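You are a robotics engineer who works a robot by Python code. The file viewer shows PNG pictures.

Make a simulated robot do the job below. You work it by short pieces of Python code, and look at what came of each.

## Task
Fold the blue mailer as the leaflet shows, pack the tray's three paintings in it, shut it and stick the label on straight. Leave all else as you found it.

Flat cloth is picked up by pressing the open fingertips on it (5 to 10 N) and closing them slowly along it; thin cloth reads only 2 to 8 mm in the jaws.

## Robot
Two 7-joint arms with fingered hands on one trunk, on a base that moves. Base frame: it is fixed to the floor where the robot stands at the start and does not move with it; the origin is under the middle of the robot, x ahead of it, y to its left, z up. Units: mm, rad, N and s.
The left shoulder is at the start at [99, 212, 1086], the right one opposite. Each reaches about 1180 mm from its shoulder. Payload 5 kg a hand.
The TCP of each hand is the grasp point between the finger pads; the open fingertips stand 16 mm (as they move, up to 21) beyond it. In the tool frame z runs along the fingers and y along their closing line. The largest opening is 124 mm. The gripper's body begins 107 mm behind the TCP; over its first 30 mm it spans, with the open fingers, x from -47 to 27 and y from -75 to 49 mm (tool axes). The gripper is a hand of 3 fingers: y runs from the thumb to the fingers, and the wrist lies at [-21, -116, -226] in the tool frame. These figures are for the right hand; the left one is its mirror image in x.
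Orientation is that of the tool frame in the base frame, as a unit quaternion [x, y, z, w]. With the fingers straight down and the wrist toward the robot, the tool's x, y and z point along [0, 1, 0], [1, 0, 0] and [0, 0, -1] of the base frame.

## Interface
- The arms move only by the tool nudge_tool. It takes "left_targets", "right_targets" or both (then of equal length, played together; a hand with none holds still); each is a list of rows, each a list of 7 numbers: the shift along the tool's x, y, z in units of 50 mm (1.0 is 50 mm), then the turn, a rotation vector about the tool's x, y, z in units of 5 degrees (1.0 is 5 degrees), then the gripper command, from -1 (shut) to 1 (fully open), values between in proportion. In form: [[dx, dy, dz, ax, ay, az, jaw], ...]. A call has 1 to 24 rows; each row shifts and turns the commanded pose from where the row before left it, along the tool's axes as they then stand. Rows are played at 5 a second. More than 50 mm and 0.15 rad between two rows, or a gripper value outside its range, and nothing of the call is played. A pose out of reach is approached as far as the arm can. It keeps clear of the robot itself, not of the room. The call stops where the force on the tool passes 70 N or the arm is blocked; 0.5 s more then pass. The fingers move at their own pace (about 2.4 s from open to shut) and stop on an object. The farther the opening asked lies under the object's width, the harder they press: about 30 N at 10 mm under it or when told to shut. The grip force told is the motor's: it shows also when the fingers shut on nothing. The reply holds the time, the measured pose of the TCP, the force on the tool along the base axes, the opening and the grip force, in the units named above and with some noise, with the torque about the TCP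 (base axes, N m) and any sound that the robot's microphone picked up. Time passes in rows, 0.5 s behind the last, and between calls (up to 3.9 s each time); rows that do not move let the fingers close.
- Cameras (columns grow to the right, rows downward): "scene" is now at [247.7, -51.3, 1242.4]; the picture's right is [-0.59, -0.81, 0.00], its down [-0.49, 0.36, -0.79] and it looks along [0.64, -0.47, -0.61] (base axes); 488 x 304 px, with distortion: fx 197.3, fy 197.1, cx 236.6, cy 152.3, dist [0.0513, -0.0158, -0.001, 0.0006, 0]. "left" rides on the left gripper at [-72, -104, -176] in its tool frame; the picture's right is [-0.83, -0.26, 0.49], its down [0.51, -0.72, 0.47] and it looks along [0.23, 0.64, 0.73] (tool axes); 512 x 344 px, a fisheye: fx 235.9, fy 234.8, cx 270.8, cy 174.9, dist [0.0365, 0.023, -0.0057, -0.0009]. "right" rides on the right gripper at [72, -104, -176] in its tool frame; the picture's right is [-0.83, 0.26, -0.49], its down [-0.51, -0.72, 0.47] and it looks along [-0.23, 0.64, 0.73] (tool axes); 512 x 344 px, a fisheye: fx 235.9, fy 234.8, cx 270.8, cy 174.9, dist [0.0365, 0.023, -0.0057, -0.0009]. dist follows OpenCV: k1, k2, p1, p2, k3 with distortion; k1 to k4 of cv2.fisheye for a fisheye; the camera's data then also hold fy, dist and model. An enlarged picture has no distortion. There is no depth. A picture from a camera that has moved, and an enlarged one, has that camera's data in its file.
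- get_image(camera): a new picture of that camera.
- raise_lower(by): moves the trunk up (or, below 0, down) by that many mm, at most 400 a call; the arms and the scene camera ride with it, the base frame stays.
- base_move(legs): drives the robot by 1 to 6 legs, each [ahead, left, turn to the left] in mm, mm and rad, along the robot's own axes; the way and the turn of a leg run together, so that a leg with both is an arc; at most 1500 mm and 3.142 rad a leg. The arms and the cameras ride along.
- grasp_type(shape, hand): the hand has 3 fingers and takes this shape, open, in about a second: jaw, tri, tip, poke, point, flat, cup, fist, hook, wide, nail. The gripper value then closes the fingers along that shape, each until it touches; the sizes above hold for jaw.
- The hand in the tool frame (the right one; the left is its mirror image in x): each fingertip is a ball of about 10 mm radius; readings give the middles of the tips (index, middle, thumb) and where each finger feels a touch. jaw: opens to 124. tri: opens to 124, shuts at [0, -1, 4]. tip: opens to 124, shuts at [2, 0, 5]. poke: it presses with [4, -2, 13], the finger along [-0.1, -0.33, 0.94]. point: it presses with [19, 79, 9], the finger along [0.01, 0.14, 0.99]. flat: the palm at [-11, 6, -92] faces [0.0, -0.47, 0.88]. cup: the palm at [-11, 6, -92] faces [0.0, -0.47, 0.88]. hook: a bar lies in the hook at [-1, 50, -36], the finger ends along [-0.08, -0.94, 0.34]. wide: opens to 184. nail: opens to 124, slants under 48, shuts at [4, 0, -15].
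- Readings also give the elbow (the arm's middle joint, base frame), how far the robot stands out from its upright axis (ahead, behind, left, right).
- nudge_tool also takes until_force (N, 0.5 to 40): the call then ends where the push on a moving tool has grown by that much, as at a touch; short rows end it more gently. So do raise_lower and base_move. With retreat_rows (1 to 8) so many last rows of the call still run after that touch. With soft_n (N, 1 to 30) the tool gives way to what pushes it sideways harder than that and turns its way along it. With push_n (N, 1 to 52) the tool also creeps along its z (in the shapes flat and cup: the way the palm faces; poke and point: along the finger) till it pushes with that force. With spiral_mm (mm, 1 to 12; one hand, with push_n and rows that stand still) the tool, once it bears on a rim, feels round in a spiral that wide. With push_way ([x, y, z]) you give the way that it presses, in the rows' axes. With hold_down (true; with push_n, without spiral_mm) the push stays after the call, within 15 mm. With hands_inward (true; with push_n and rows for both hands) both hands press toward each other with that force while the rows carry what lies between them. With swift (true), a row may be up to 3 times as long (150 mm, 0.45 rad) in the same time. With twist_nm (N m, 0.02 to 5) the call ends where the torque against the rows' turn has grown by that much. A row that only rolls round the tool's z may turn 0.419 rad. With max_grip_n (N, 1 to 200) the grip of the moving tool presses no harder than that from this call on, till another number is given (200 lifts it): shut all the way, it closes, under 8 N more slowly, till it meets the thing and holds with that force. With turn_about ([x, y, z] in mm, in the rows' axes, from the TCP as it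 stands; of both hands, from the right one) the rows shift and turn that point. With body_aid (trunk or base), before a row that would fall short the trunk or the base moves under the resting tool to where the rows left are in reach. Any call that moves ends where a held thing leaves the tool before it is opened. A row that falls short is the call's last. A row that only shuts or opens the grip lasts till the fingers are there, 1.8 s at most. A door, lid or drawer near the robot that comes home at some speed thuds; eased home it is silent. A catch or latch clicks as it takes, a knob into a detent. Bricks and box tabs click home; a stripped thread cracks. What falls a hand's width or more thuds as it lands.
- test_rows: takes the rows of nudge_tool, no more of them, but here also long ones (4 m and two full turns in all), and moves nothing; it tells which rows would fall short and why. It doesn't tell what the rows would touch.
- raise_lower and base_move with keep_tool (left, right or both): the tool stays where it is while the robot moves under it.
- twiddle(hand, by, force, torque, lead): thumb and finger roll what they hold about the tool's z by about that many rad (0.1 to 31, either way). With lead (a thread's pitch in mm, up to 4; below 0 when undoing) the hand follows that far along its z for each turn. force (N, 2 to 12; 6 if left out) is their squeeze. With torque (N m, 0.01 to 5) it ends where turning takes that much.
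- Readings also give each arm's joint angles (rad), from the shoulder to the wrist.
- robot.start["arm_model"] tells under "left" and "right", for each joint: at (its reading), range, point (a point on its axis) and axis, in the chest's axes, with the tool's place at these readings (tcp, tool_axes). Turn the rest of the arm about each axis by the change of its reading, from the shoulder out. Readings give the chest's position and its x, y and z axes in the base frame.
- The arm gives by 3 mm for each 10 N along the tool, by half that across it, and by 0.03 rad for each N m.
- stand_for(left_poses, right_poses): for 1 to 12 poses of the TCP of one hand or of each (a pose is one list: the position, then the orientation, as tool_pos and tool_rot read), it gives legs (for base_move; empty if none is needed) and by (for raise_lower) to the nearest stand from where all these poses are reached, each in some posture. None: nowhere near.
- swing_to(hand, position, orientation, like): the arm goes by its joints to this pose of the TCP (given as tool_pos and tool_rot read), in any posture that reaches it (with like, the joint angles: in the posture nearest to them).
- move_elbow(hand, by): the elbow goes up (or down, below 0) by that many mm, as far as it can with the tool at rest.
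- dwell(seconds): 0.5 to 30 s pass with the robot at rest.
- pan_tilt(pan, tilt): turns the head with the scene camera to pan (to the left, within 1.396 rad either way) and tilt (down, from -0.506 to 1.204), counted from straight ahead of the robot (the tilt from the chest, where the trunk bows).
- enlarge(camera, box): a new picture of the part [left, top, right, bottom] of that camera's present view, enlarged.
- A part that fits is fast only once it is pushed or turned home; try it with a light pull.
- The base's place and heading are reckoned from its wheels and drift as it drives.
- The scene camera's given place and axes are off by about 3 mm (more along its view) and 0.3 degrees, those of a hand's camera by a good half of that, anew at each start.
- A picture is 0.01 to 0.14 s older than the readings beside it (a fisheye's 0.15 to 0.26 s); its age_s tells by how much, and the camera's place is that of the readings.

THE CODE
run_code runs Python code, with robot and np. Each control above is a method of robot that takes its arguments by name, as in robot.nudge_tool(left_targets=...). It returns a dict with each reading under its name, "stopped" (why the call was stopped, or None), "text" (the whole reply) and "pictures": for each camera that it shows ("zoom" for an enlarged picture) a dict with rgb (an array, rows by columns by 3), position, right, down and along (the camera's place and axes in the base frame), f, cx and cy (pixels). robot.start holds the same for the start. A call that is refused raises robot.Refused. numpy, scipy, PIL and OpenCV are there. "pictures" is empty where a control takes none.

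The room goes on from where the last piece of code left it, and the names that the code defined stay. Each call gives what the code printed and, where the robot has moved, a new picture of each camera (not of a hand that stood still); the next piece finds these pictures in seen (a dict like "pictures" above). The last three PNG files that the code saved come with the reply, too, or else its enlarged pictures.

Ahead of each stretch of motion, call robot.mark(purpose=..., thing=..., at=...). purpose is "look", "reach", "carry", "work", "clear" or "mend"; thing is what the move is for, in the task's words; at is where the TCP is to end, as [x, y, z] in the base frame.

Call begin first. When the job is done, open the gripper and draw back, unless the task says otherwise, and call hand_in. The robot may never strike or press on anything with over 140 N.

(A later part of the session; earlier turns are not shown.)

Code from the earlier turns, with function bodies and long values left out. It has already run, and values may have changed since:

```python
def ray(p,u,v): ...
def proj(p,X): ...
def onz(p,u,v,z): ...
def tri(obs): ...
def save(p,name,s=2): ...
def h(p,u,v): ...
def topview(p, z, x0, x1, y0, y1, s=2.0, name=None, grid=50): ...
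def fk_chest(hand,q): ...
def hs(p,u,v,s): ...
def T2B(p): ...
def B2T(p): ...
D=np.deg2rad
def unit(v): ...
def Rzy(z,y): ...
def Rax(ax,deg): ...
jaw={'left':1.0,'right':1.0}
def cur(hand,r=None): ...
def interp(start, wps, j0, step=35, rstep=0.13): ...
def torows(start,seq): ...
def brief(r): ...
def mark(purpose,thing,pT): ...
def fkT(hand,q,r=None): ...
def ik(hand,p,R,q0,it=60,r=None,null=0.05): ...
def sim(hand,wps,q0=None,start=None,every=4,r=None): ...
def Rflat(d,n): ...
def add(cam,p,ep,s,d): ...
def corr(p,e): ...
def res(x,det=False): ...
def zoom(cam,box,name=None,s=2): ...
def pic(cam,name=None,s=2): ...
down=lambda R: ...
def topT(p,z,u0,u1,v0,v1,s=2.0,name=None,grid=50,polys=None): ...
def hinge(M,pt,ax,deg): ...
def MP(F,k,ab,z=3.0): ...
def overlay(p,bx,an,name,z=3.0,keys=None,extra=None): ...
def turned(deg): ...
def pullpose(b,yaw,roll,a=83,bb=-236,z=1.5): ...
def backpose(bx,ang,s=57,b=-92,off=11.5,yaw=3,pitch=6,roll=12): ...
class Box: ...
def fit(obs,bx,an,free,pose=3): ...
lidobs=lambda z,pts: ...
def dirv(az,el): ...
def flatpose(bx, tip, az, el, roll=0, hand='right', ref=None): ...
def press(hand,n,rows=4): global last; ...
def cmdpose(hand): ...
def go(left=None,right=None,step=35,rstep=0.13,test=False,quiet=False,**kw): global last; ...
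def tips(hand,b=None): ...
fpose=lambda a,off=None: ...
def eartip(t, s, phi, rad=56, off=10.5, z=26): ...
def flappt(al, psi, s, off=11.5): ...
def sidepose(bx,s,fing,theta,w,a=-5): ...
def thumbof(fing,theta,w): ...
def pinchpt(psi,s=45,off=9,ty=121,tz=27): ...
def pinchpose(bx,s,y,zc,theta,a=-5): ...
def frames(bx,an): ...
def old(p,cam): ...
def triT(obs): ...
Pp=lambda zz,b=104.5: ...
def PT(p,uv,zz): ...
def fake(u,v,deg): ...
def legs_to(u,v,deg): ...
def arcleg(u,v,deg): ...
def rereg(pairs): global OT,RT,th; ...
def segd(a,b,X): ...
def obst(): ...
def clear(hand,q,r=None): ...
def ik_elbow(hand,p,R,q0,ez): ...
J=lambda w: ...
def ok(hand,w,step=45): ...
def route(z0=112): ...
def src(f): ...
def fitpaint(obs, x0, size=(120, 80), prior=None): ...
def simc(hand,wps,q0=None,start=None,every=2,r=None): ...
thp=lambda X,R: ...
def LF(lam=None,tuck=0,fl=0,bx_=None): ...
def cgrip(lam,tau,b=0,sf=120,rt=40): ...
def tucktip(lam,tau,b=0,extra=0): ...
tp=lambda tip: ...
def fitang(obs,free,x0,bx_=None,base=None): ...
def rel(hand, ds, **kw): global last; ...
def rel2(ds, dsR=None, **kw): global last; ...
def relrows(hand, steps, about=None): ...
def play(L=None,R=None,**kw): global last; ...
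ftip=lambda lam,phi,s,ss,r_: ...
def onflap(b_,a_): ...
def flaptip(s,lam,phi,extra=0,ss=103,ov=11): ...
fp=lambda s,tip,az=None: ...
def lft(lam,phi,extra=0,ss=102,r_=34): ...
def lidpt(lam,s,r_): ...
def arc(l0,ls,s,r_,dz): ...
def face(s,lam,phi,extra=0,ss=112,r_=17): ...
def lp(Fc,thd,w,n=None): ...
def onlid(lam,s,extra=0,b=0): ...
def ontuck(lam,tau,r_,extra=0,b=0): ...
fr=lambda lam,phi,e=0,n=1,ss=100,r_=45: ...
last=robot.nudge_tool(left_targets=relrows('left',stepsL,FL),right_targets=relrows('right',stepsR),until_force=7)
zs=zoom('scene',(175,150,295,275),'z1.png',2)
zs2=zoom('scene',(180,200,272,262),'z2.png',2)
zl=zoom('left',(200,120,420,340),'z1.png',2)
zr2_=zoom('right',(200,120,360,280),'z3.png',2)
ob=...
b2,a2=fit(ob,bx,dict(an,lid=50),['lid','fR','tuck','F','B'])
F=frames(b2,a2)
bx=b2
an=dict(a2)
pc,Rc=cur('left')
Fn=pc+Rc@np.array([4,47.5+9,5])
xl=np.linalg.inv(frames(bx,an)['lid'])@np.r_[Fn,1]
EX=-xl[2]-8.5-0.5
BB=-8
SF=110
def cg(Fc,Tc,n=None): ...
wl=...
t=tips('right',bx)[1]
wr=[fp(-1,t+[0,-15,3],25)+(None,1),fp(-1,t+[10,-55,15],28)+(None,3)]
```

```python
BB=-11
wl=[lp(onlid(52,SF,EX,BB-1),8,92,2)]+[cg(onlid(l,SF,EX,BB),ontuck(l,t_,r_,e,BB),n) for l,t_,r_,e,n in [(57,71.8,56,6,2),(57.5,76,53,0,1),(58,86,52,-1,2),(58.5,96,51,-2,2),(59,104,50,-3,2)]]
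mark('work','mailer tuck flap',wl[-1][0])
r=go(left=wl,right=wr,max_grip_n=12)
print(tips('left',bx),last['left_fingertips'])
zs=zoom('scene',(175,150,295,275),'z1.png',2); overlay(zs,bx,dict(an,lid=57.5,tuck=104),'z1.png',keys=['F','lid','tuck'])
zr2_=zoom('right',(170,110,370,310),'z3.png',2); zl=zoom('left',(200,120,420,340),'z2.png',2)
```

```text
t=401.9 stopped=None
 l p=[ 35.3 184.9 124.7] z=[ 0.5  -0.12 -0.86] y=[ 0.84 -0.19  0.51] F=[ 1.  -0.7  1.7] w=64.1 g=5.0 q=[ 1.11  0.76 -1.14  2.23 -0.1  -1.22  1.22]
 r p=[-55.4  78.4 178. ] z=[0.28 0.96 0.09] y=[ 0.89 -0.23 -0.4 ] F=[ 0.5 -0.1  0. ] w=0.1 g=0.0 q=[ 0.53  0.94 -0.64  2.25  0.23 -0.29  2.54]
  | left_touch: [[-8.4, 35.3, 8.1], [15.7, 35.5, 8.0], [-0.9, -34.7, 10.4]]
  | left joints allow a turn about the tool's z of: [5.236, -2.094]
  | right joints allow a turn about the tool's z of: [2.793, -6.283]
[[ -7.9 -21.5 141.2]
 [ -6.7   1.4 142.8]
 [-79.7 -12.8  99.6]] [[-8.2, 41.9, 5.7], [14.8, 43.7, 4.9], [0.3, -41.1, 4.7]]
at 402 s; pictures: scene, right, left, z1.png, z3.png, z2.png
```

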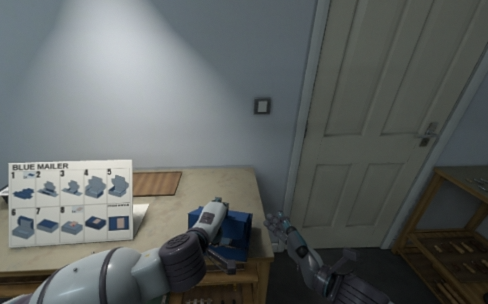

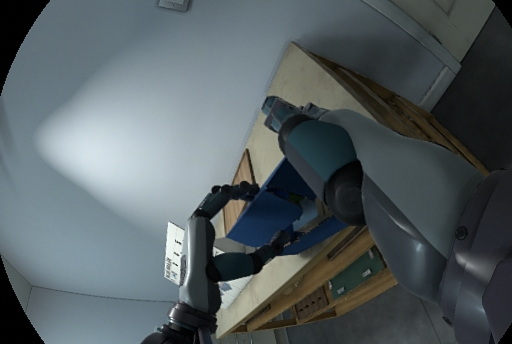

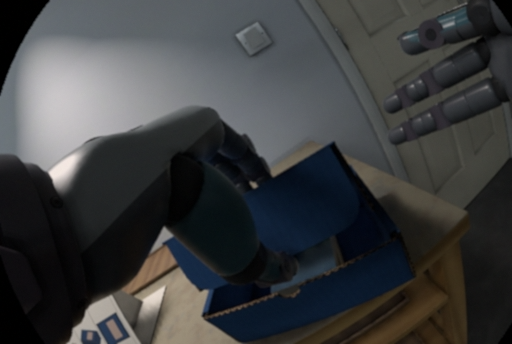

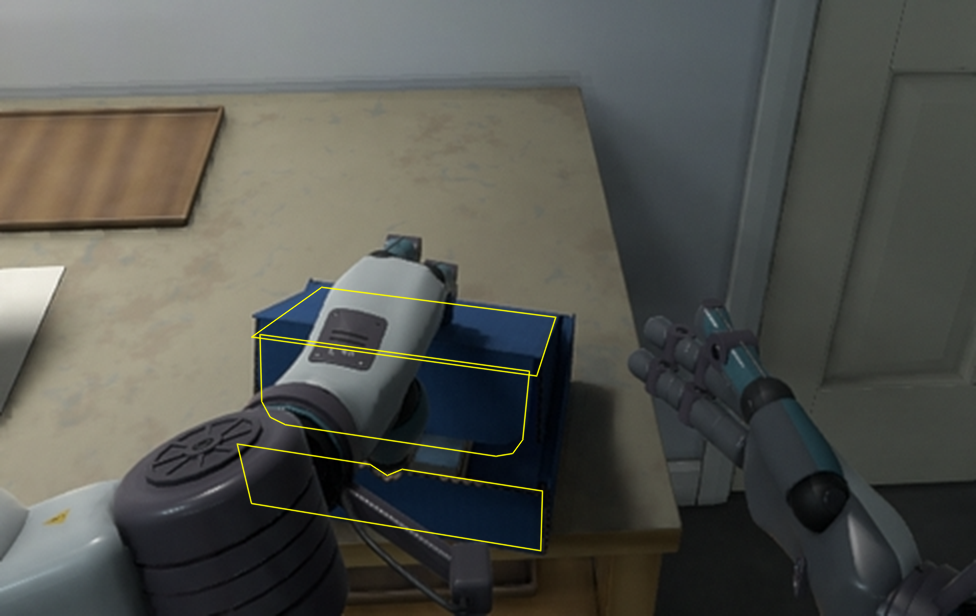

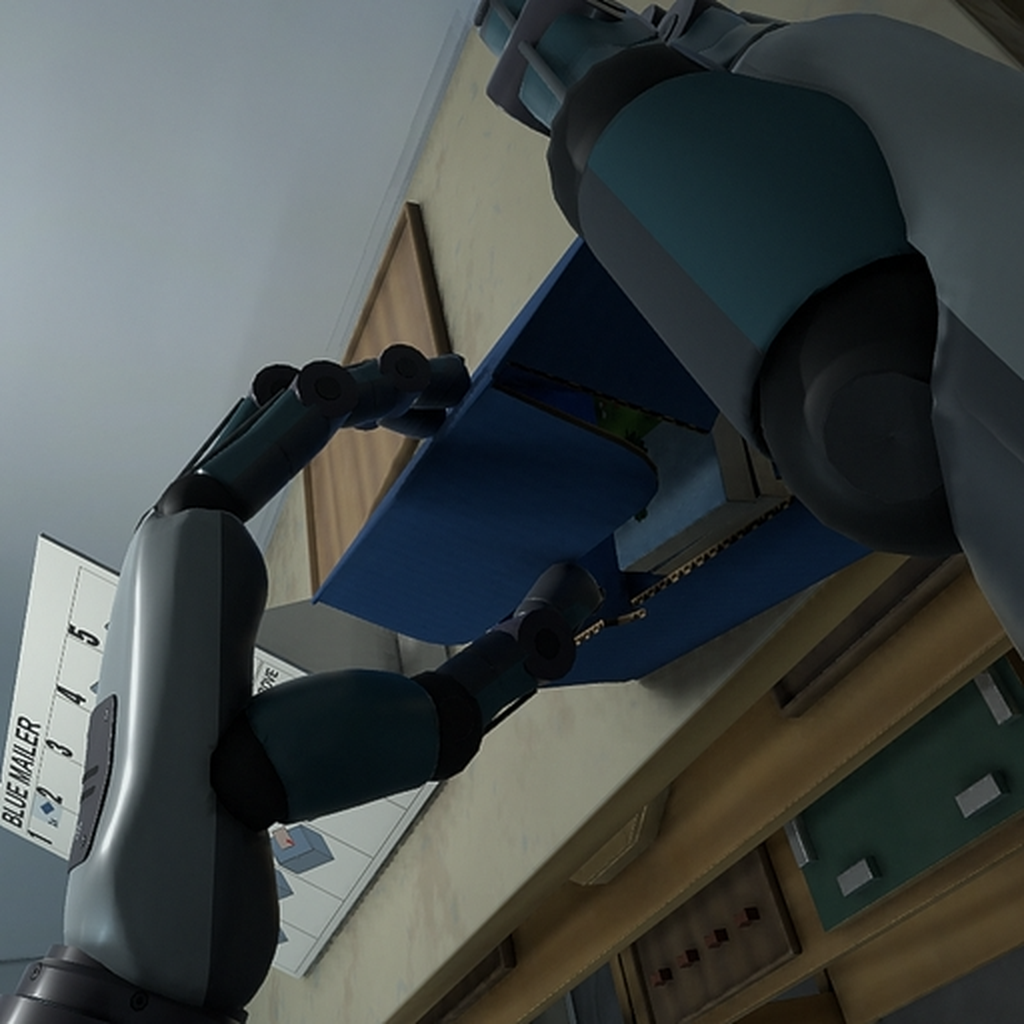

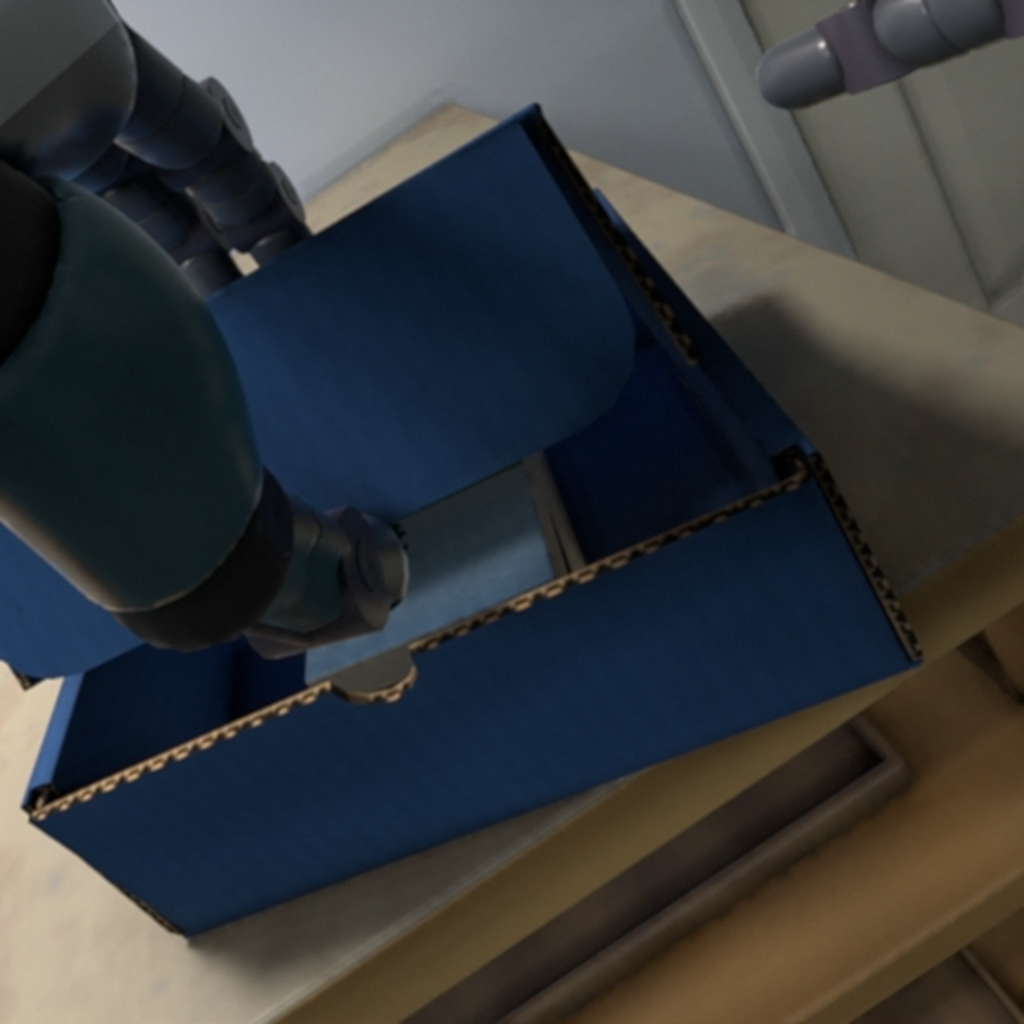

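```python
ob=[(zs,(547,553),'base',(-78,-107),0),(zs,(573,315),'B',(147,-105.5),0),(zs,(310,279),'B',(147,105.5),0),(zs,(252,316),'lid',(295,98.5),0),(zs,(541,355),'lid',(295,-98.5),0),
(zl,(536,103),'lid',(295,-98.5),0),(zl,(696,361),'fR',(268,-158.5)),(zl,(26,687),'fL',(268,158.5)),(zl,(31,821),'F',(-146.6,105.5),0),(zl,(806,485),'F',(-146.6,-105.5),0),(zl,(185,936),'base',(-78,107),0),(zl,(920,661),'base',(-78,-107),0),(zl,(590,423),'tuck',(360,-73),0),(zl,(633,340),'tuck',(345,-90),0),(zl,(62,677),'tuck',(360,73),0),
(zr2_,(493,375),'lid',(295,-98.5),0),(zr2_,(313,602),'lid',(295,98.5),0),(zr2_,(638,680),'base',(-78,107),0),(zr2_,(654,500),'tuck',(360,-73),0),(zr2_,(472,642),'tuck',(360,73),0),(zr2_,(711,431),'fR',(268,-158.5))]
b2,a2=fit(ob,bx,dict(an,lid=52,tuck=100),['lid','fR','fL','tuck','F','B'])
def state(b2,a2):
    F=frames(b2,a2); X=tips('left')
    print('lam %.1f'%(a2['B']+a2['lid']-90),'fingers',[np.round((np.linalg.inv(F['lid'])@np.r_[x,1])[:3]-[147,0,0],1) for x in X[:2]],'thumb',np.round((np.linalg.inv(F['tuck'])@np.r_[X[2],1])[:3]-[295,0,0],1))
    print('wall top in',np.round(b2.inv(MP(F,'F',(-146.6,0),3)),1),'hinge',np.round(b2.inv(MP(F,'lid',(147,0),1.5)),1),'tuck tip',np.round(b2.inv(MP(F,'tuck',(360,0),0)),1))
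state(b2,a2)
overlay(zl,b2,a2,'z2.png',keys=['F','lid','tuck','fL','fR'],z=0)
```

```text
box 84.7 186.7 -13.42 [] {'lid': 51.4, 'fR': 85.2, 'fL': 86.5, 'tuck': 103.8, 'F': 85.4, 'B': 93.4} res [ -6.   3.  -4.   3.   3.   4.  -1.  -0.  -0.   2.   1.   2.   6.   4.   3.   8.   1.   2.   3.  -4.   6.   2.  -5.   6.   2.   9.  -5.  -6.  12.   6.  -6.
 -10.  -5.  -8.  -5.  -8.  -8.   1.  -2.  -3.  -9.  -1.]
lam 54.8 fingers [array([106.4, -21.1,  -8.6]), array([106.5,   2. , -10.4])] thumb [ 65.1 -13.2  -7.5]
wall top in [-80.8   0.   71.3] hinge [72.5 -0.  71.7] tuck tip [-73.5   0.   97. ]
at 402 s; pictures: z2.png
```

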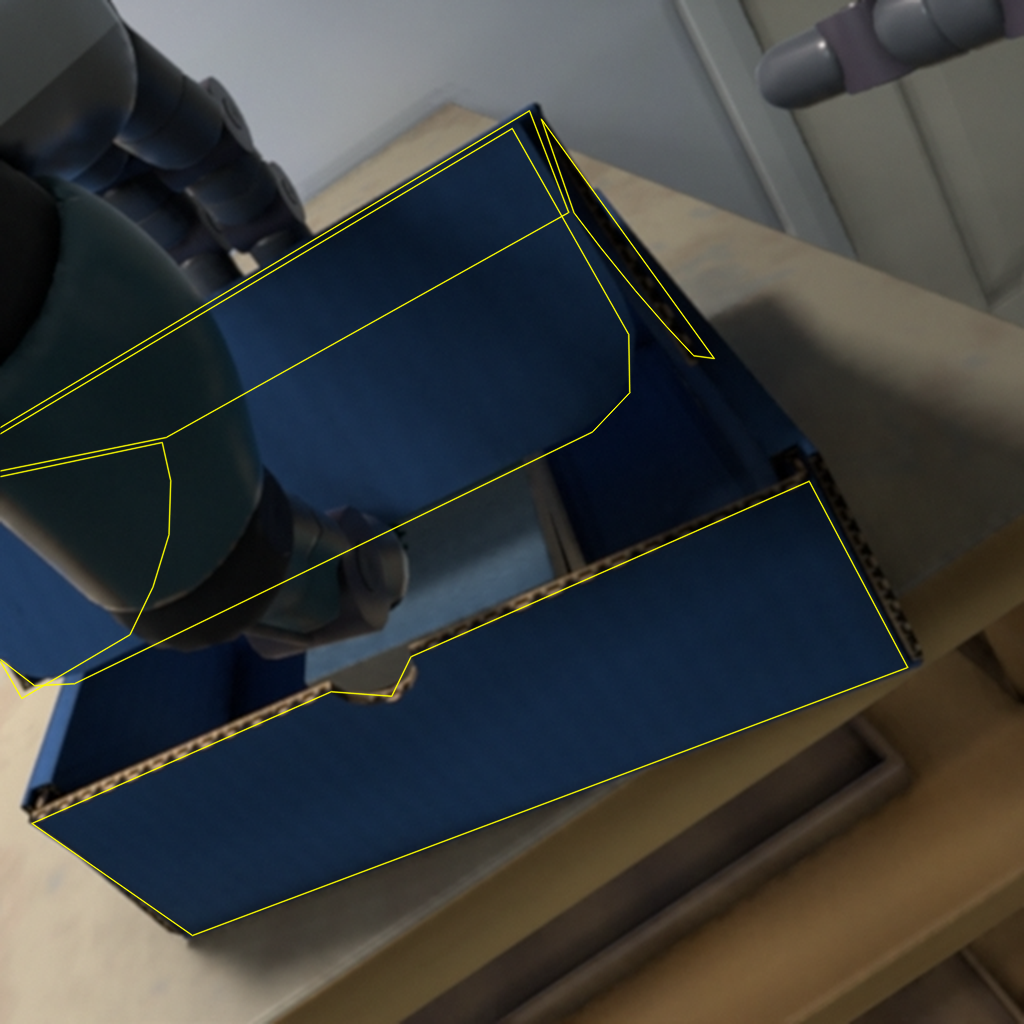

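```python
r=robot.get_image(camera='left'); print(r['text'])
if 'left_tool_pos' in r: last=r; print(tips('left',b2))
zl2=zoom('left',(250,220,330,300),'z2.png',2); zr3_=zoom('right',(255,190,315,250),'z3.png',2)
```

```text
taken
at 402 s; pictures: z2.png, z3.png
```

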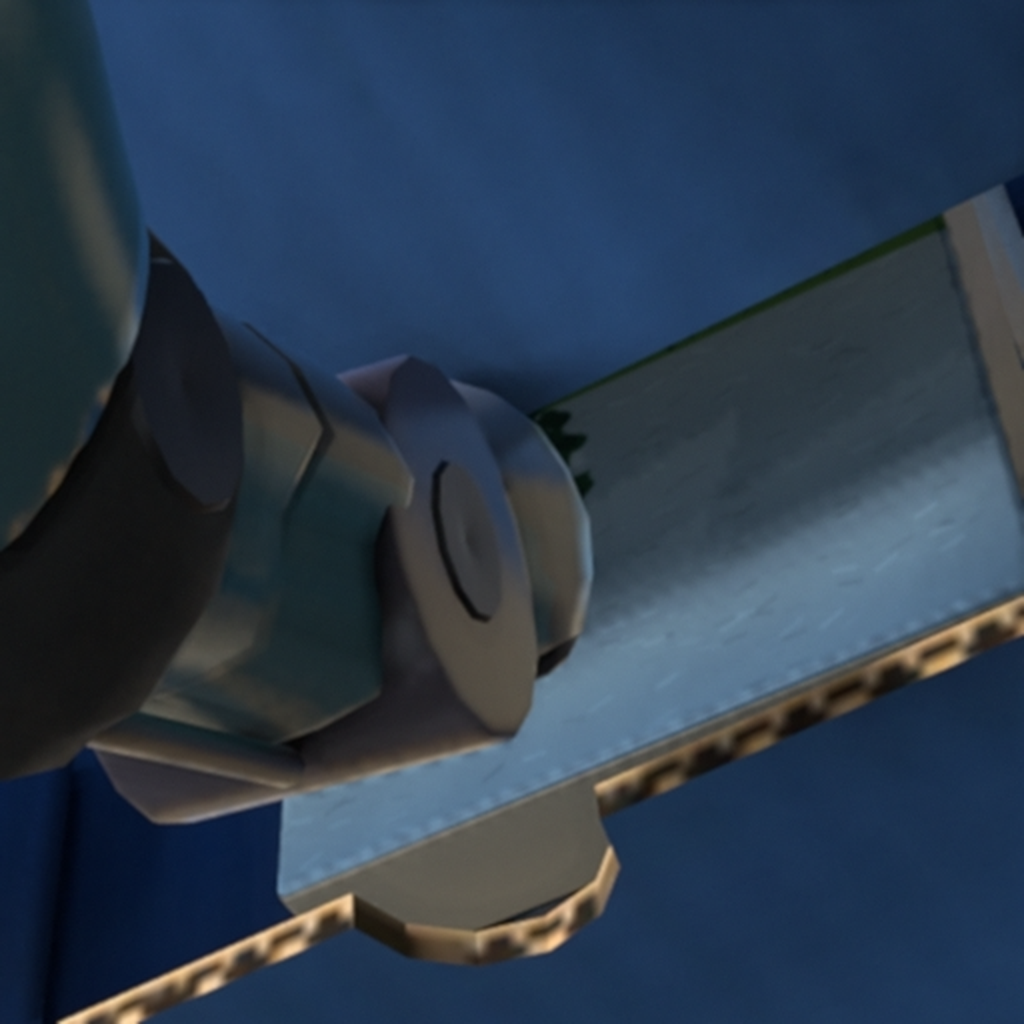

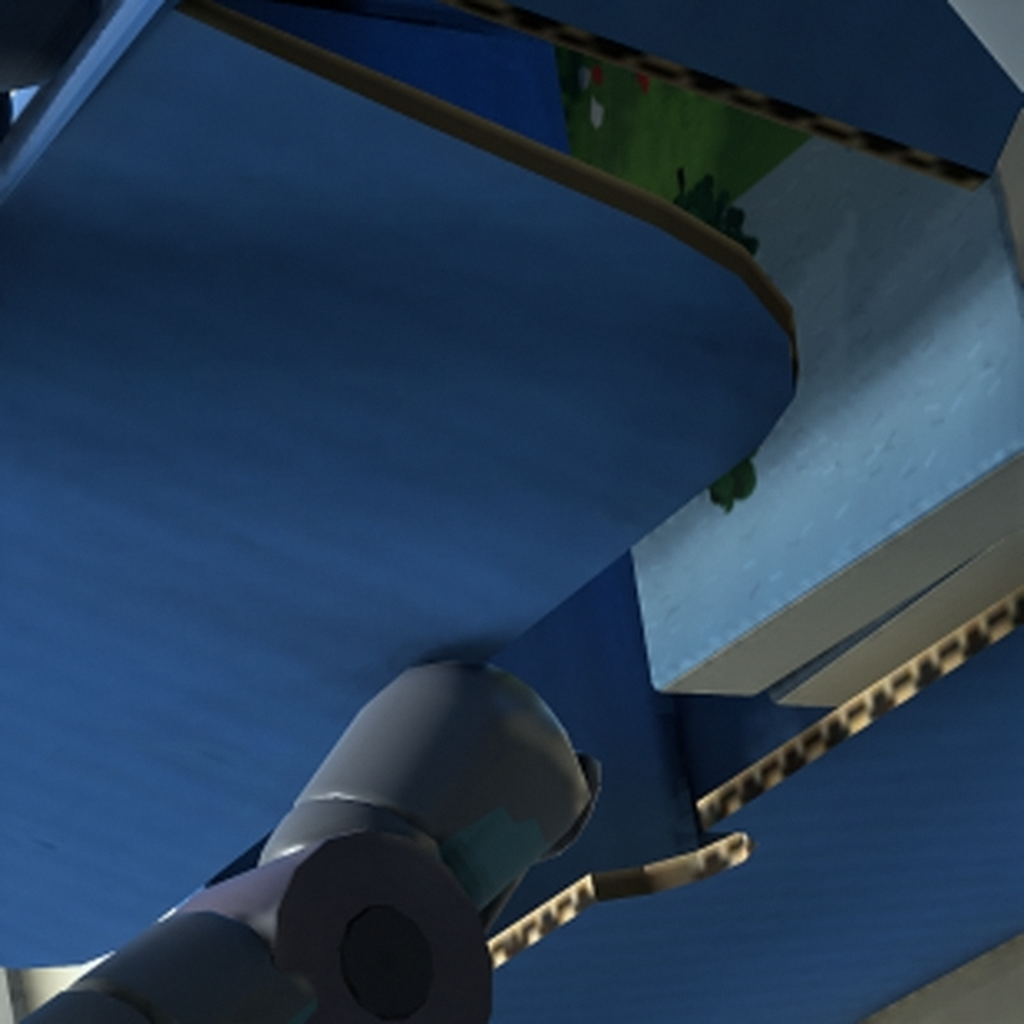

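```python
bx=b2; an=dict(a2)
TH=np.array(last['left_fingertips'][2]); bb=bx.R[:,1]
def lrows(steps,about,jaws):
    rows=relrows('left',steps,about)
    for r_,j in zip(rows,jaws): r_[6]=float(J(j))
    jaw['left']=J(jaws[-1]); return rows
# positive turn about +b tips the fingers (at +a) downward
steps=[(np.zeros(3),Rax(bb,2)),(np.zeros(3),Rax(bb,4)),(np.zeros(3),Rax(bb,6)),(np.zeros(3),Rax(bb,6))]
print(bx.R.T@(Rax(bb,6)@bx.R[:,0]))
last=robot.nudge_tool(left_targets=lrows(steps,TH,[44,42,40,40]),max_grip_n=12); brief(last)
print(tips('left',bx),last['left_fingertips'])
zr2_=zoom('right',(170,110,370,310),'z3.png',2); zl=zoom('left',(200,120,420,340),'z2.png',2)
```

```text
[ 0.995 -0.    -0.105]
t=403.0 stopped=None
 l p=[ 38.2 183.5 121.3] z=[ 0.42 -0.09 -0.9 ] y=[ 0.88 -0.2   0.43] F=[ 0.3 -0.3  3.6] w=54.8 g=5.2 q=[ 1.16  0.74 -1.14  2.21  0.04 -1.27  1.16]
 r p=[-55.6  78.5 178.1] z=[0.28 0.96 0.09] y=[ 0.89 -0.23 -0.4 ] F=[ 0.   0.1 -0.5] w=0.1 g=0.1 q=[ 0.53  0.94 -0.64  2.25  0.23 -0.29  2.54]
  | left_touch: [[-9.9, 30.5, 9.3], [16.9, 31.7, 10.9], [0.2, -30.0, 9.1]]
  | left joints allow a turn about the tool's z of: [5.061, -1.92]
[[ -8.8 -22.7 131.8]
 [ -8.2   2.5 132.9]
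 [-76.5 -13.7 102.4]] [[-9.1, 36.7, 5.6], [16.1, 37.8, 5.2], [0.4, -37.0, 3.4]]
at 403 s; pictures: scene, left, z3.png, z2.png
```

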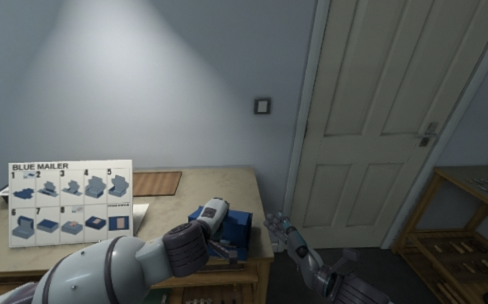

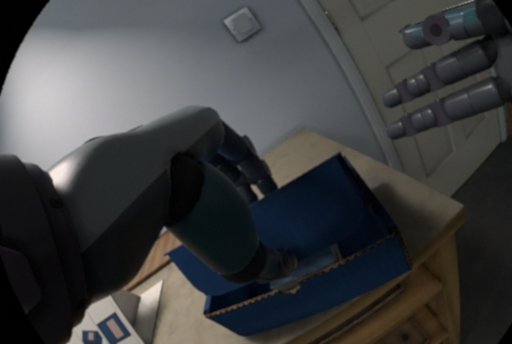

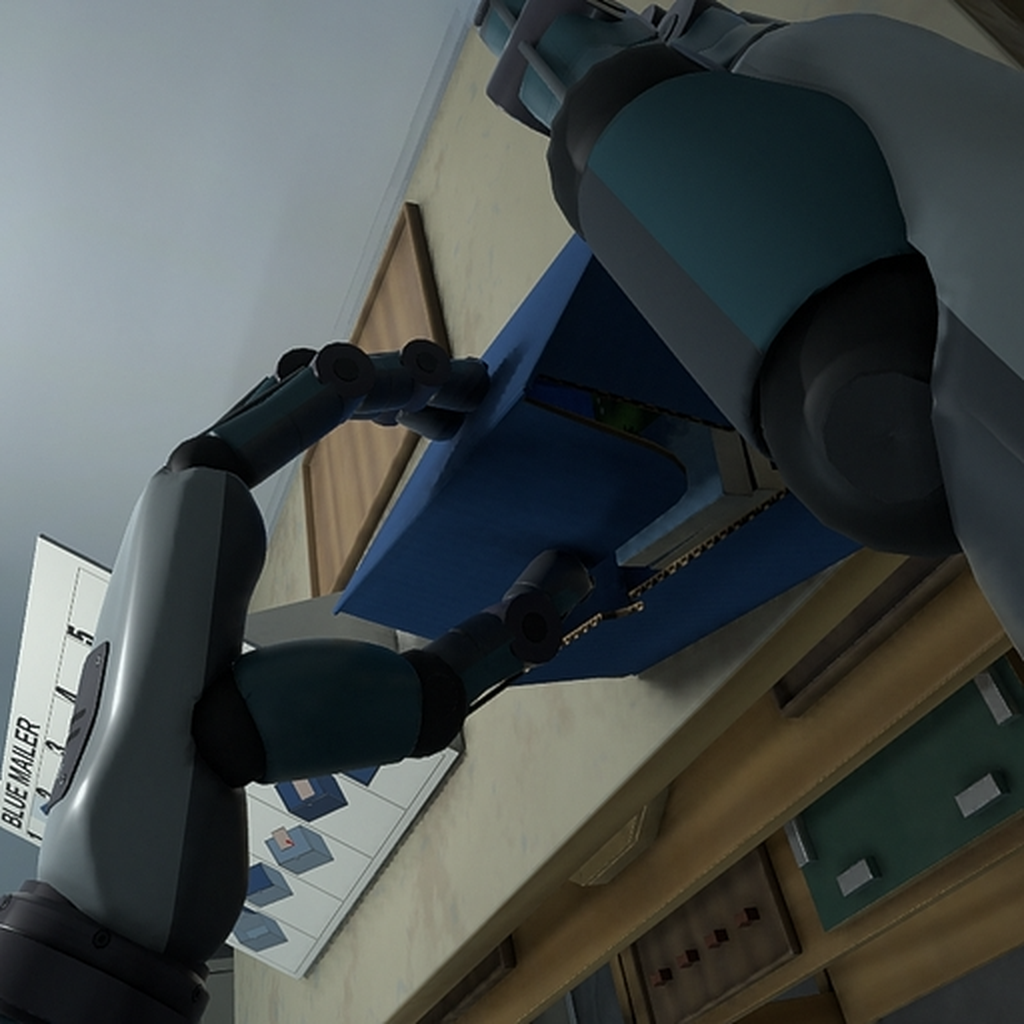

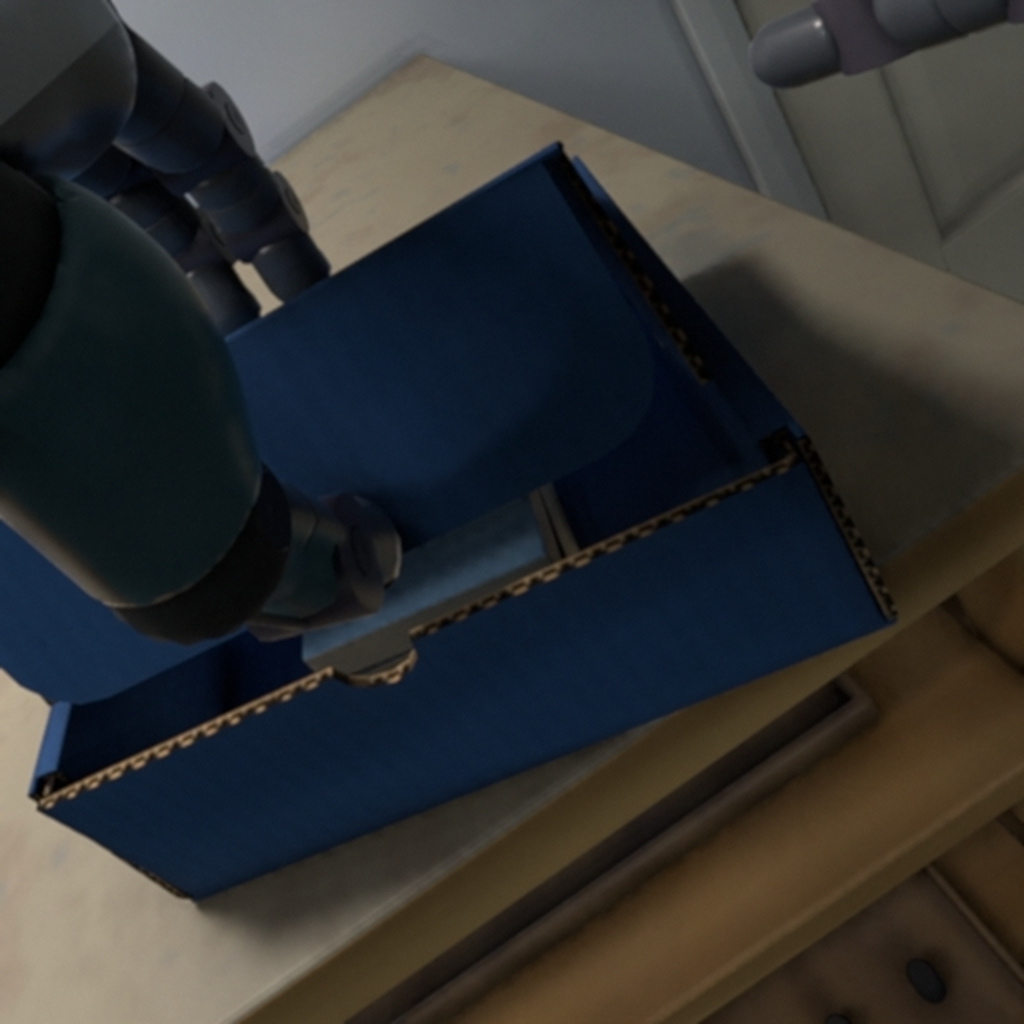

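```python
ob=[(zl,(560,142),'lid',(295,-98.5),0),(zl,(707,380),'fR',(268,-158.5)),(zl,(39,808),'F',(-146.6,105.5),0),(zl,(797,462),'F',(-146.6,-105.5),0),(zl,(196,901),'base',(-78,107),0),(zl,(896,618),'base',(-78,-107),0),(zl,(606,456),'tuck',(360,-73),0),(zl,(654,380),'tuck',(345,-90),0),(zl,(92,700),'tuck',(360,73),0),(zl,(578,157),'B',(147,-105.5),0),
(zr2_,(527,389),'lid',(295,-98.5),0),(zr2_,(333,611),'lid',(295,98.5),0),(zr2_,(636,677),'base',(-78,107),0),(zr2_,(683,502),'tuck',(360,-73),0)]
b2,a2=fit(ob,bx,dict(an,lid=56,tuck=104),['lid','fR','tuck','F','B']); state(b2,a2)
```

```text
box 86.0 186.5 -13.28 [] {'lid': 55.8, 'fR': 85.8, 'tuck': 104.2, 'F': 86.7, 'B': 93.2} res [  2.   3.   5.   8.   3.  -0.   0.   1.   4.   0.  -5.   9.   7.   5.  -4. -10.  12.   7.  -8.  10.  -8.  -8.  -3.  -6.  -3.  -8.  -7.  -2.]
lam 59.0 fingers [array([101.9, -22.8,  -7.4]), array([102. ,   2.5,  -8.7])] thumb [ 50.3 -13.7  -8. ]
wall top in [-79.2   0.   71.4] hinge [72.7  0.  71.7] tuck tip [-74.3   0.   86. ]
at 403 s; pictures: none, as the robot has not moved
```

```python
bx=b2; an=dict(a2); TH=np.array(last['left_fingertips'][2]); bb=bx.R[:,1]; aa=bx.R[:,0]
steps=[(aa*da+[0,0,dz],Rax(bb,t_)) for da,dz,t_ in [(0,-3,1),(0,-6,2),(-0.5,-9,3.5),(-1,-11,5),(-1.5,-12,7),(-1.5,-12,7)]]
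mark('work','mailer lid',cur('left')[0]+[0,0,-16])
last=robot.nudge_tool(left_targets=lrows(steps,TH,[40,40,38,36,34,34]),max_grip_n=12,until_force=8); brief(last)
print(tips('left',bx),last['left_fingertips'])
zr2_=zoom('right',(170,110,370,310),'z3.png',2); zl=zoom('left',(200,120,420,340),'z2.png',2)
```

```text
t=404.5 stopped=None
 l p=[ 38.5 183.  105. ] z=[ 0.31 -0.07 -0.95] y=[ 0.93 -0.21  0.31] F=[-0.8  1.2  2.3] w=47.0 g=5.3 q=[ 1.2   0.73 -1.14  2.17  0.18 -1.31  1.12]
 r p=[-55.6  78.7 178.2] z=[0.28 0.96 0.09] y=[ 0.89 -0.23 -0.4 ] F=[ 0.7 -0.1  0.2] w=0.1 g=0.1 q=[ 0.53  0.94 -0.64  2.25  0.23 -0.29  2.54]
  | left_touch: [[-8.5, 27.8, 11.6], [15.0, 33.2, 15.6], [0.0, -27.0, 8.0]]
  | left joints allow a turn about the tool's z of: [4.538, -1.745]
[[-13.7 -22.8 109.5]
 [-10.4   2.  111.4]
 [-77.8 -14.7  89.9]] [[-8.6, 31.5, 5.6], [16.2, 35.3, 5.0], [-0.2, -35.5, 4.2]]
at 405 s; pictures: scene, left, z3.png, z2.png
```

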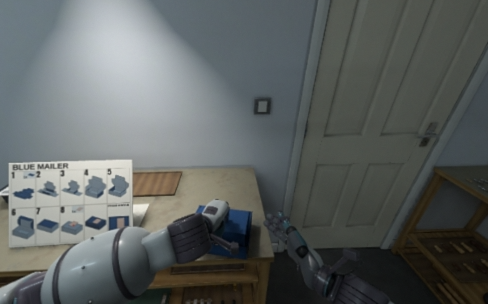

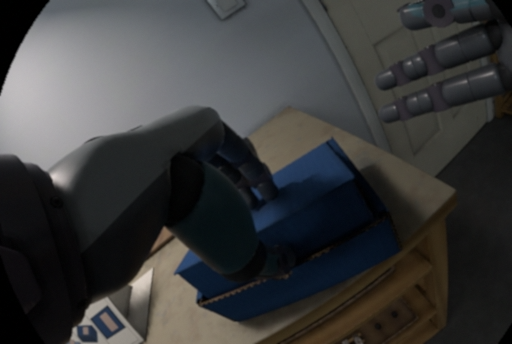

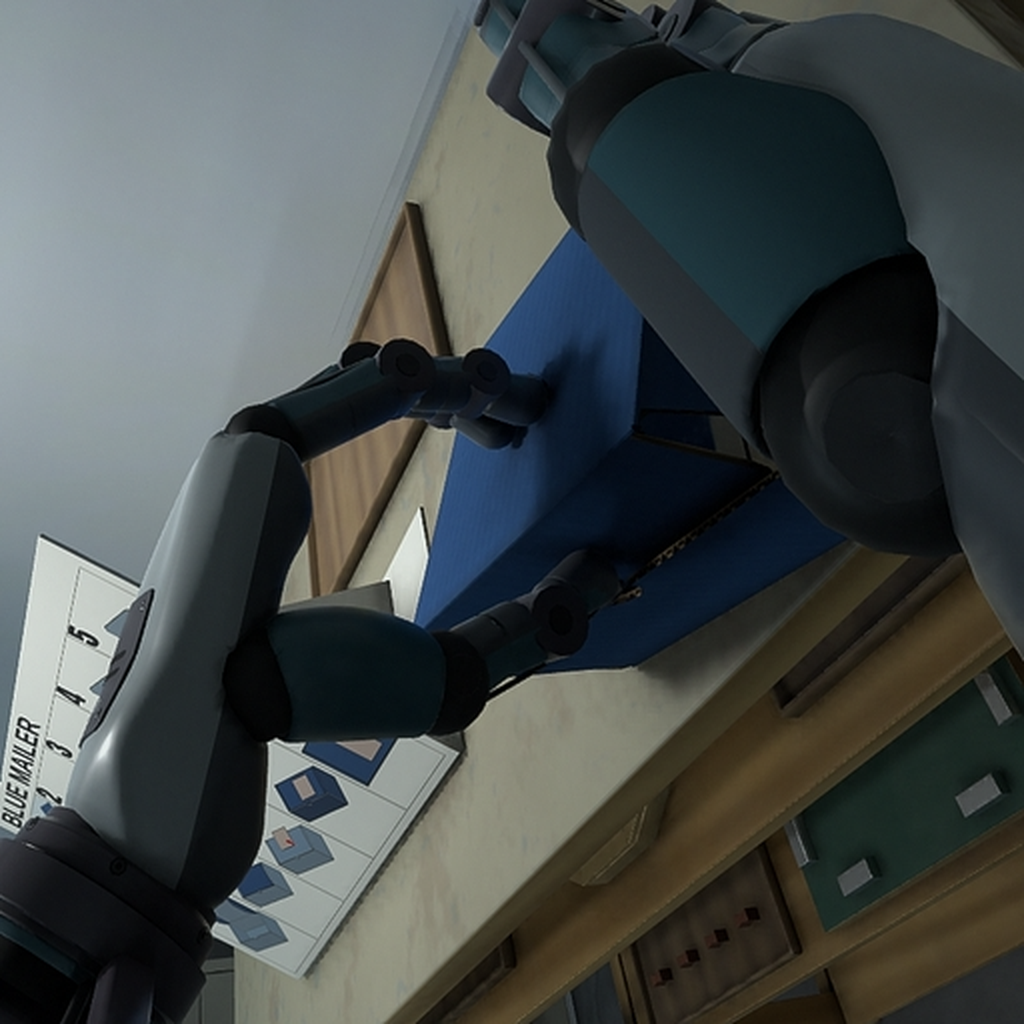

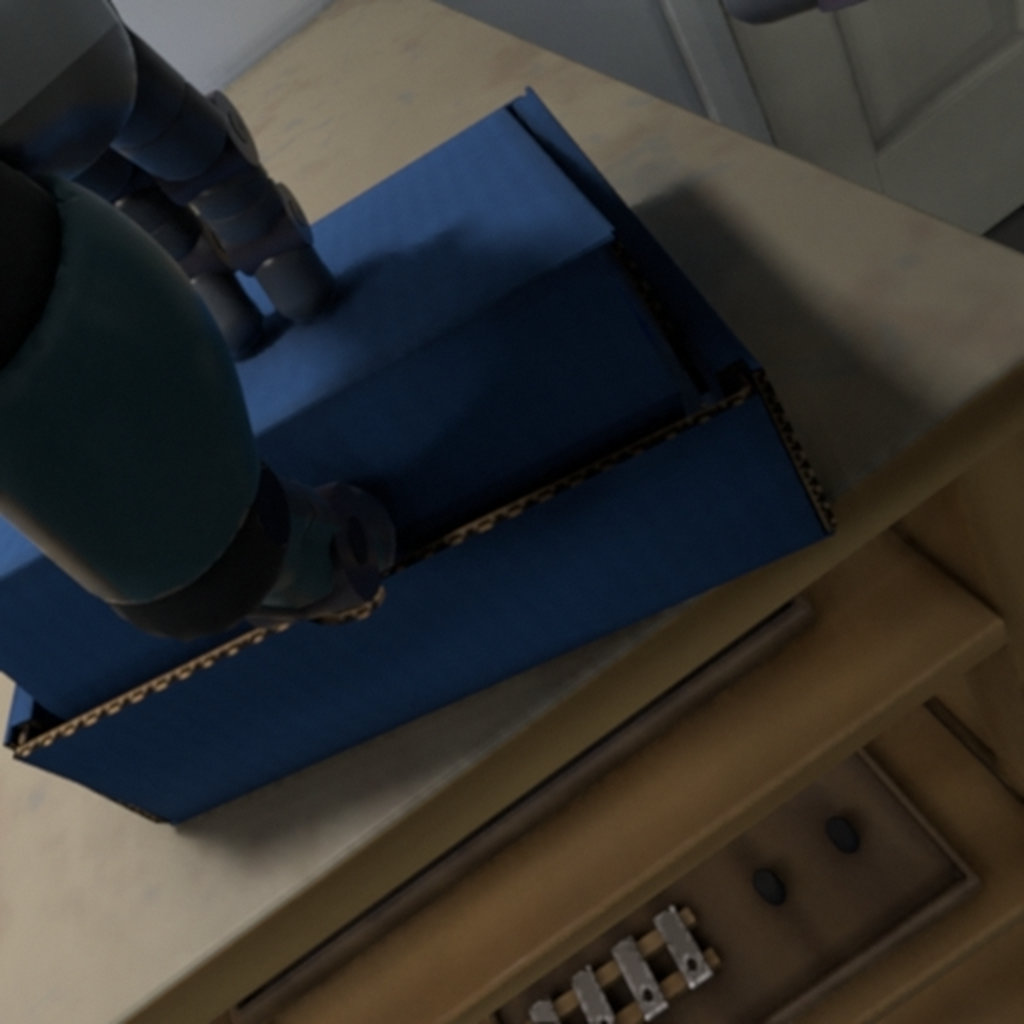

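```python
an['B']=92.5; F=frames(bx,dict(an,lid=70))
Fm=tips('left',bx)[:2].mean(0); H_=bx.inv(MP(F,'lid',(147,0),1.5)); d=Fm-H_
L_=np.hypot(d[0],d[2]); lam_=np.degrees(np.arctan2(-d[0],d[2])+np.arcsin(11/L_)); s_=np.sqrt(L_**2-121); print(lam_,s_)
wl=[lp(onlid(l,s_+ds,0,-10.5),t_,w_,1) for l,ds,t_,w_ in [(lam_+1,0,17,55),(lam_+3,1,15,65),(lam_+6,2,12,75),(lam_+9,3,9,85),(lam_+12,4,7,85)]]
mark('work','mailer lid',lp(onlid(90,s_+4,0,-10.5),5,85)[0])
r=go(left=wl)
print(tips('left',bx))
r=go(left=[lp(onlid(97,s_+4,0,-10.5),5,85,5)],until_force=6)
print(tips('left',bx))
zr2_=zoom('right',(170,110,370,310),'z3.png',2); zl=zoom('left',(200,120,420,340),'z2.png',2)
```

```text
72.40216622806787 93.37917901532235
t=406.0 stopped=None
 l p=[  9.9 188.7  90.3] z=[ 0.11 -0.03 -0.99] y=[ 0.97 -0.23  0.12] F=[-0.2  0.8  1.1] w=83.4 g=0.0 q=[ 1.23  0.72 -1.13  2.16  0.41 -1.4   1.06]
 r p=[-55.4  78.5 178.1] z=[0.28 0.96 0.09] y=[ 0.89 -0.23 -0.4 ] F=[-0.6 -0.1  0. ] w=0.1 g=0.1 q=[ 0.53  0.94 -0.64  2.25  0.23 -0.29  2.54]
  | left_touch: [-, [13.4, 52.4, 16.1], -]
  | left joints allow a turn about the tool's z of: [4.189, -1.745]
[[ -17.2  -24.8   93.1]
 [ -20.9   -0.1   92. ]
 [-126.6  -15.1   81.3]]
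t=407.4 stopped=stopped in row 5 (left hand): the force on the tool changed by as much as was asked; the commanded pose now lies on the row's line, as far along as the tool got
 l p=[ 10.4 190.7  81.1] z=[ 0.1  -0.02 -0.99] y=[ 0.97 -0.23  0.1 ] F=[ 0.8 -0.7  1.5] w=83.2 g=0.0 q=[ 1.22  0.72 -1.13  2.15  0.41 -1.4   1.05]
 r p=[-55.3  78.5 178.1] z=[0.28 0.96 0.09] y=[ 0.89 -0.23 -0.4 ] F=[ 0.1 -0.6 -0.3] w=0.1 g=0.1 q=[ 0.53  0.94 -0.64  2.25  0.23 -0.29  2.54]
  | left_touch: [-, [10.0, 52.5, 15.3], -]
  | left joints allow a turn about the tool's z of: [4.189, -1.745]
  | stopped in row 5 (left hand): the force on the tool changed by as much as was asked; the commanded pose now lies on the row's line, as far along as the tool got
[[ -23.7  -21.4   81. ]
 [ -20.9    2.1   82.1]
 [-126.8  -13.    72.9]]
at 407 s; pictures: scene, left, z3.png, z2.png
```

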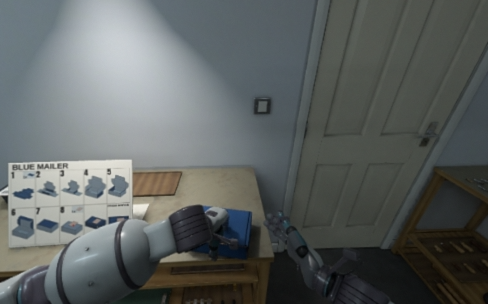

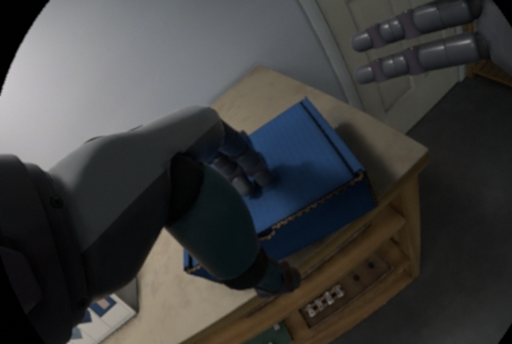

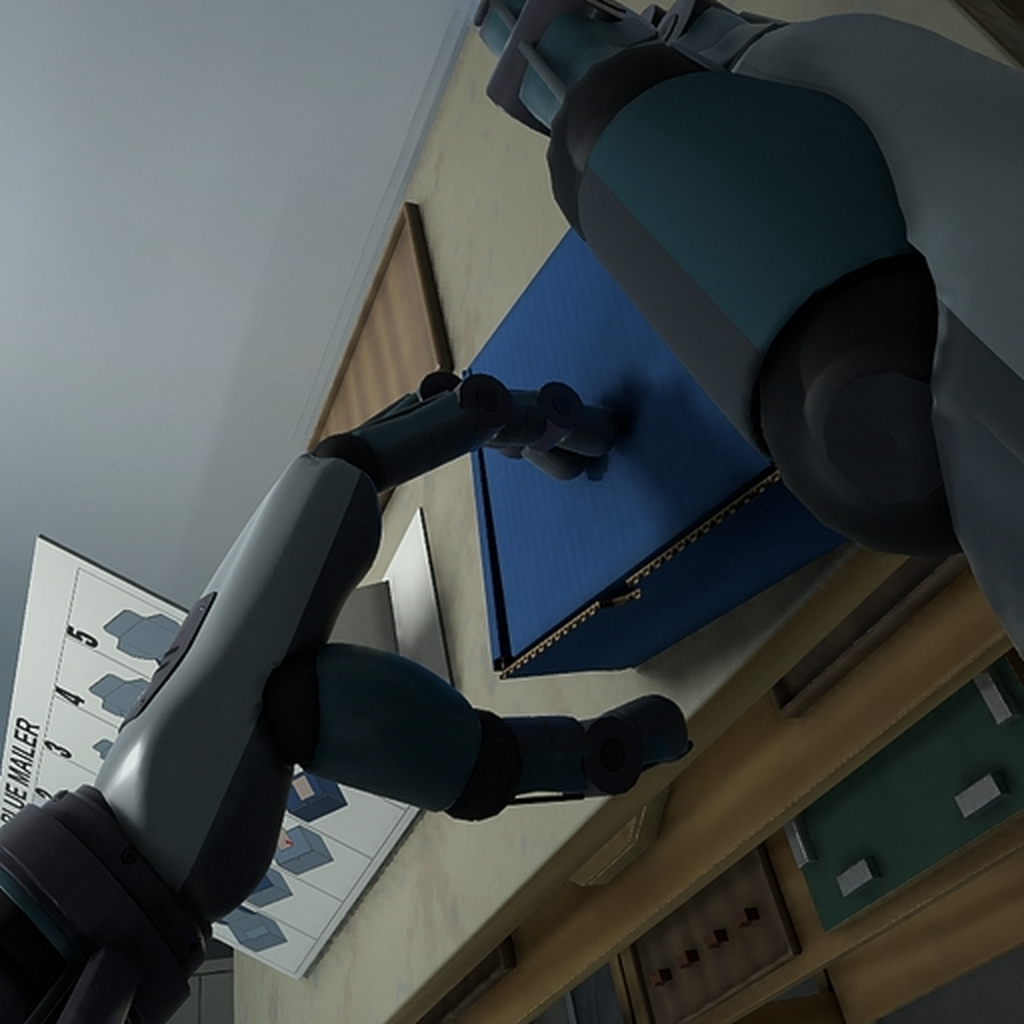

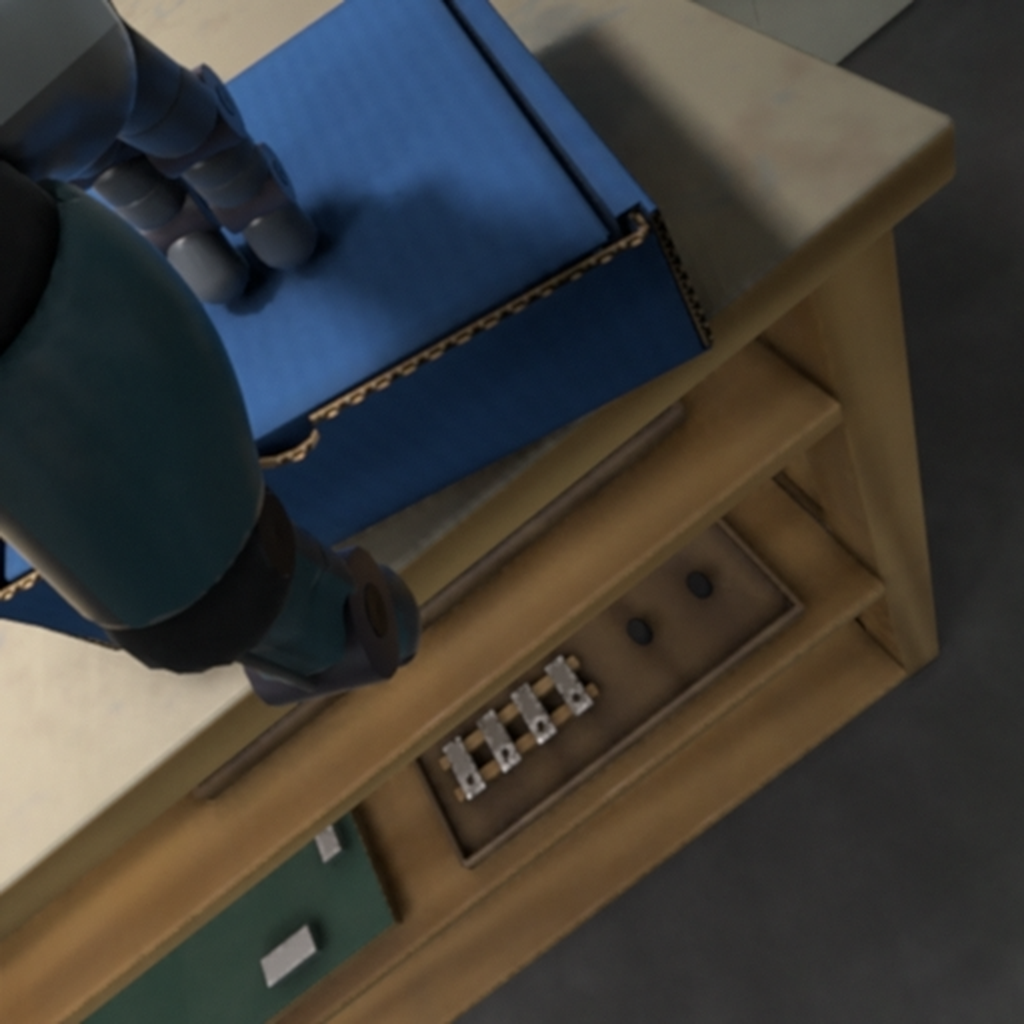

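```python
def thumbpose(Tc,thd,w,n=None):
    t=D(thd); R=bx.R@Rzy(np.array([np.sin(t),0,-np.cos(t)]),np.array([np.cos(t),0,np.sin(t)]))
    return (bx.P(np.array(Tc,float))-R@np.array([0,-w/2-10.5,3.5]),R,J(w),n)
wl=[lp((-22,-10,92),9,85,1),thumbpose((-110,-20,56),24,85,3),thumbpose((-92,-20,52),26,85,2),thumbpose((-50,-20,52),26,85,5),thumbpose((-62,-20,60),26,85,1),thumbpose((-100,0,135),30,85,2)]
if ok('left',wl):
    mark('work','blue mailer',wl[3][0])
    r=go(left=wl[:4],quiet=True); print(r['stopped'])
    mark('clear','blue mailer',wl[-1][0])
    r=go(left=wl[4:])
zr2_=zoom('right',(170,60,400,290),'z3.png',2); zl=zoom('left',(200,120,420,340),'z2.png',2); zs=zoom('scene',(175,150,295,275),'z1.png',2)
```

```text
None
t=411.2 stopped=None
 l p=[ 29.8 201.5 165.7] z=[ 0.49 -0.12 -0.86] y=[ 0.84 -0.2   0.5 ] F=[ 0.5 -1.5  0.1] w=85.9 g=0.0 q=[ 1.15  0.8  -1.09  2.29  0.   -1.25  1.17]
 r p=[-55.   78.2 177.6] z=[0.28 0.96 0.09] y=[ 0.89 -0.23 -0.4 ] F=[ 0.7  0.5 -0.1] w=0.1 g=0.0 q=[ 0.52  0.94 -0.64  2.25  0.23 -0.29  2.54]
  | left joints allow a turn about the tool's z of: [5.061, -1.92]
at 411 s; pictures: scene, left, z3.png, z2.png, z1.png
```

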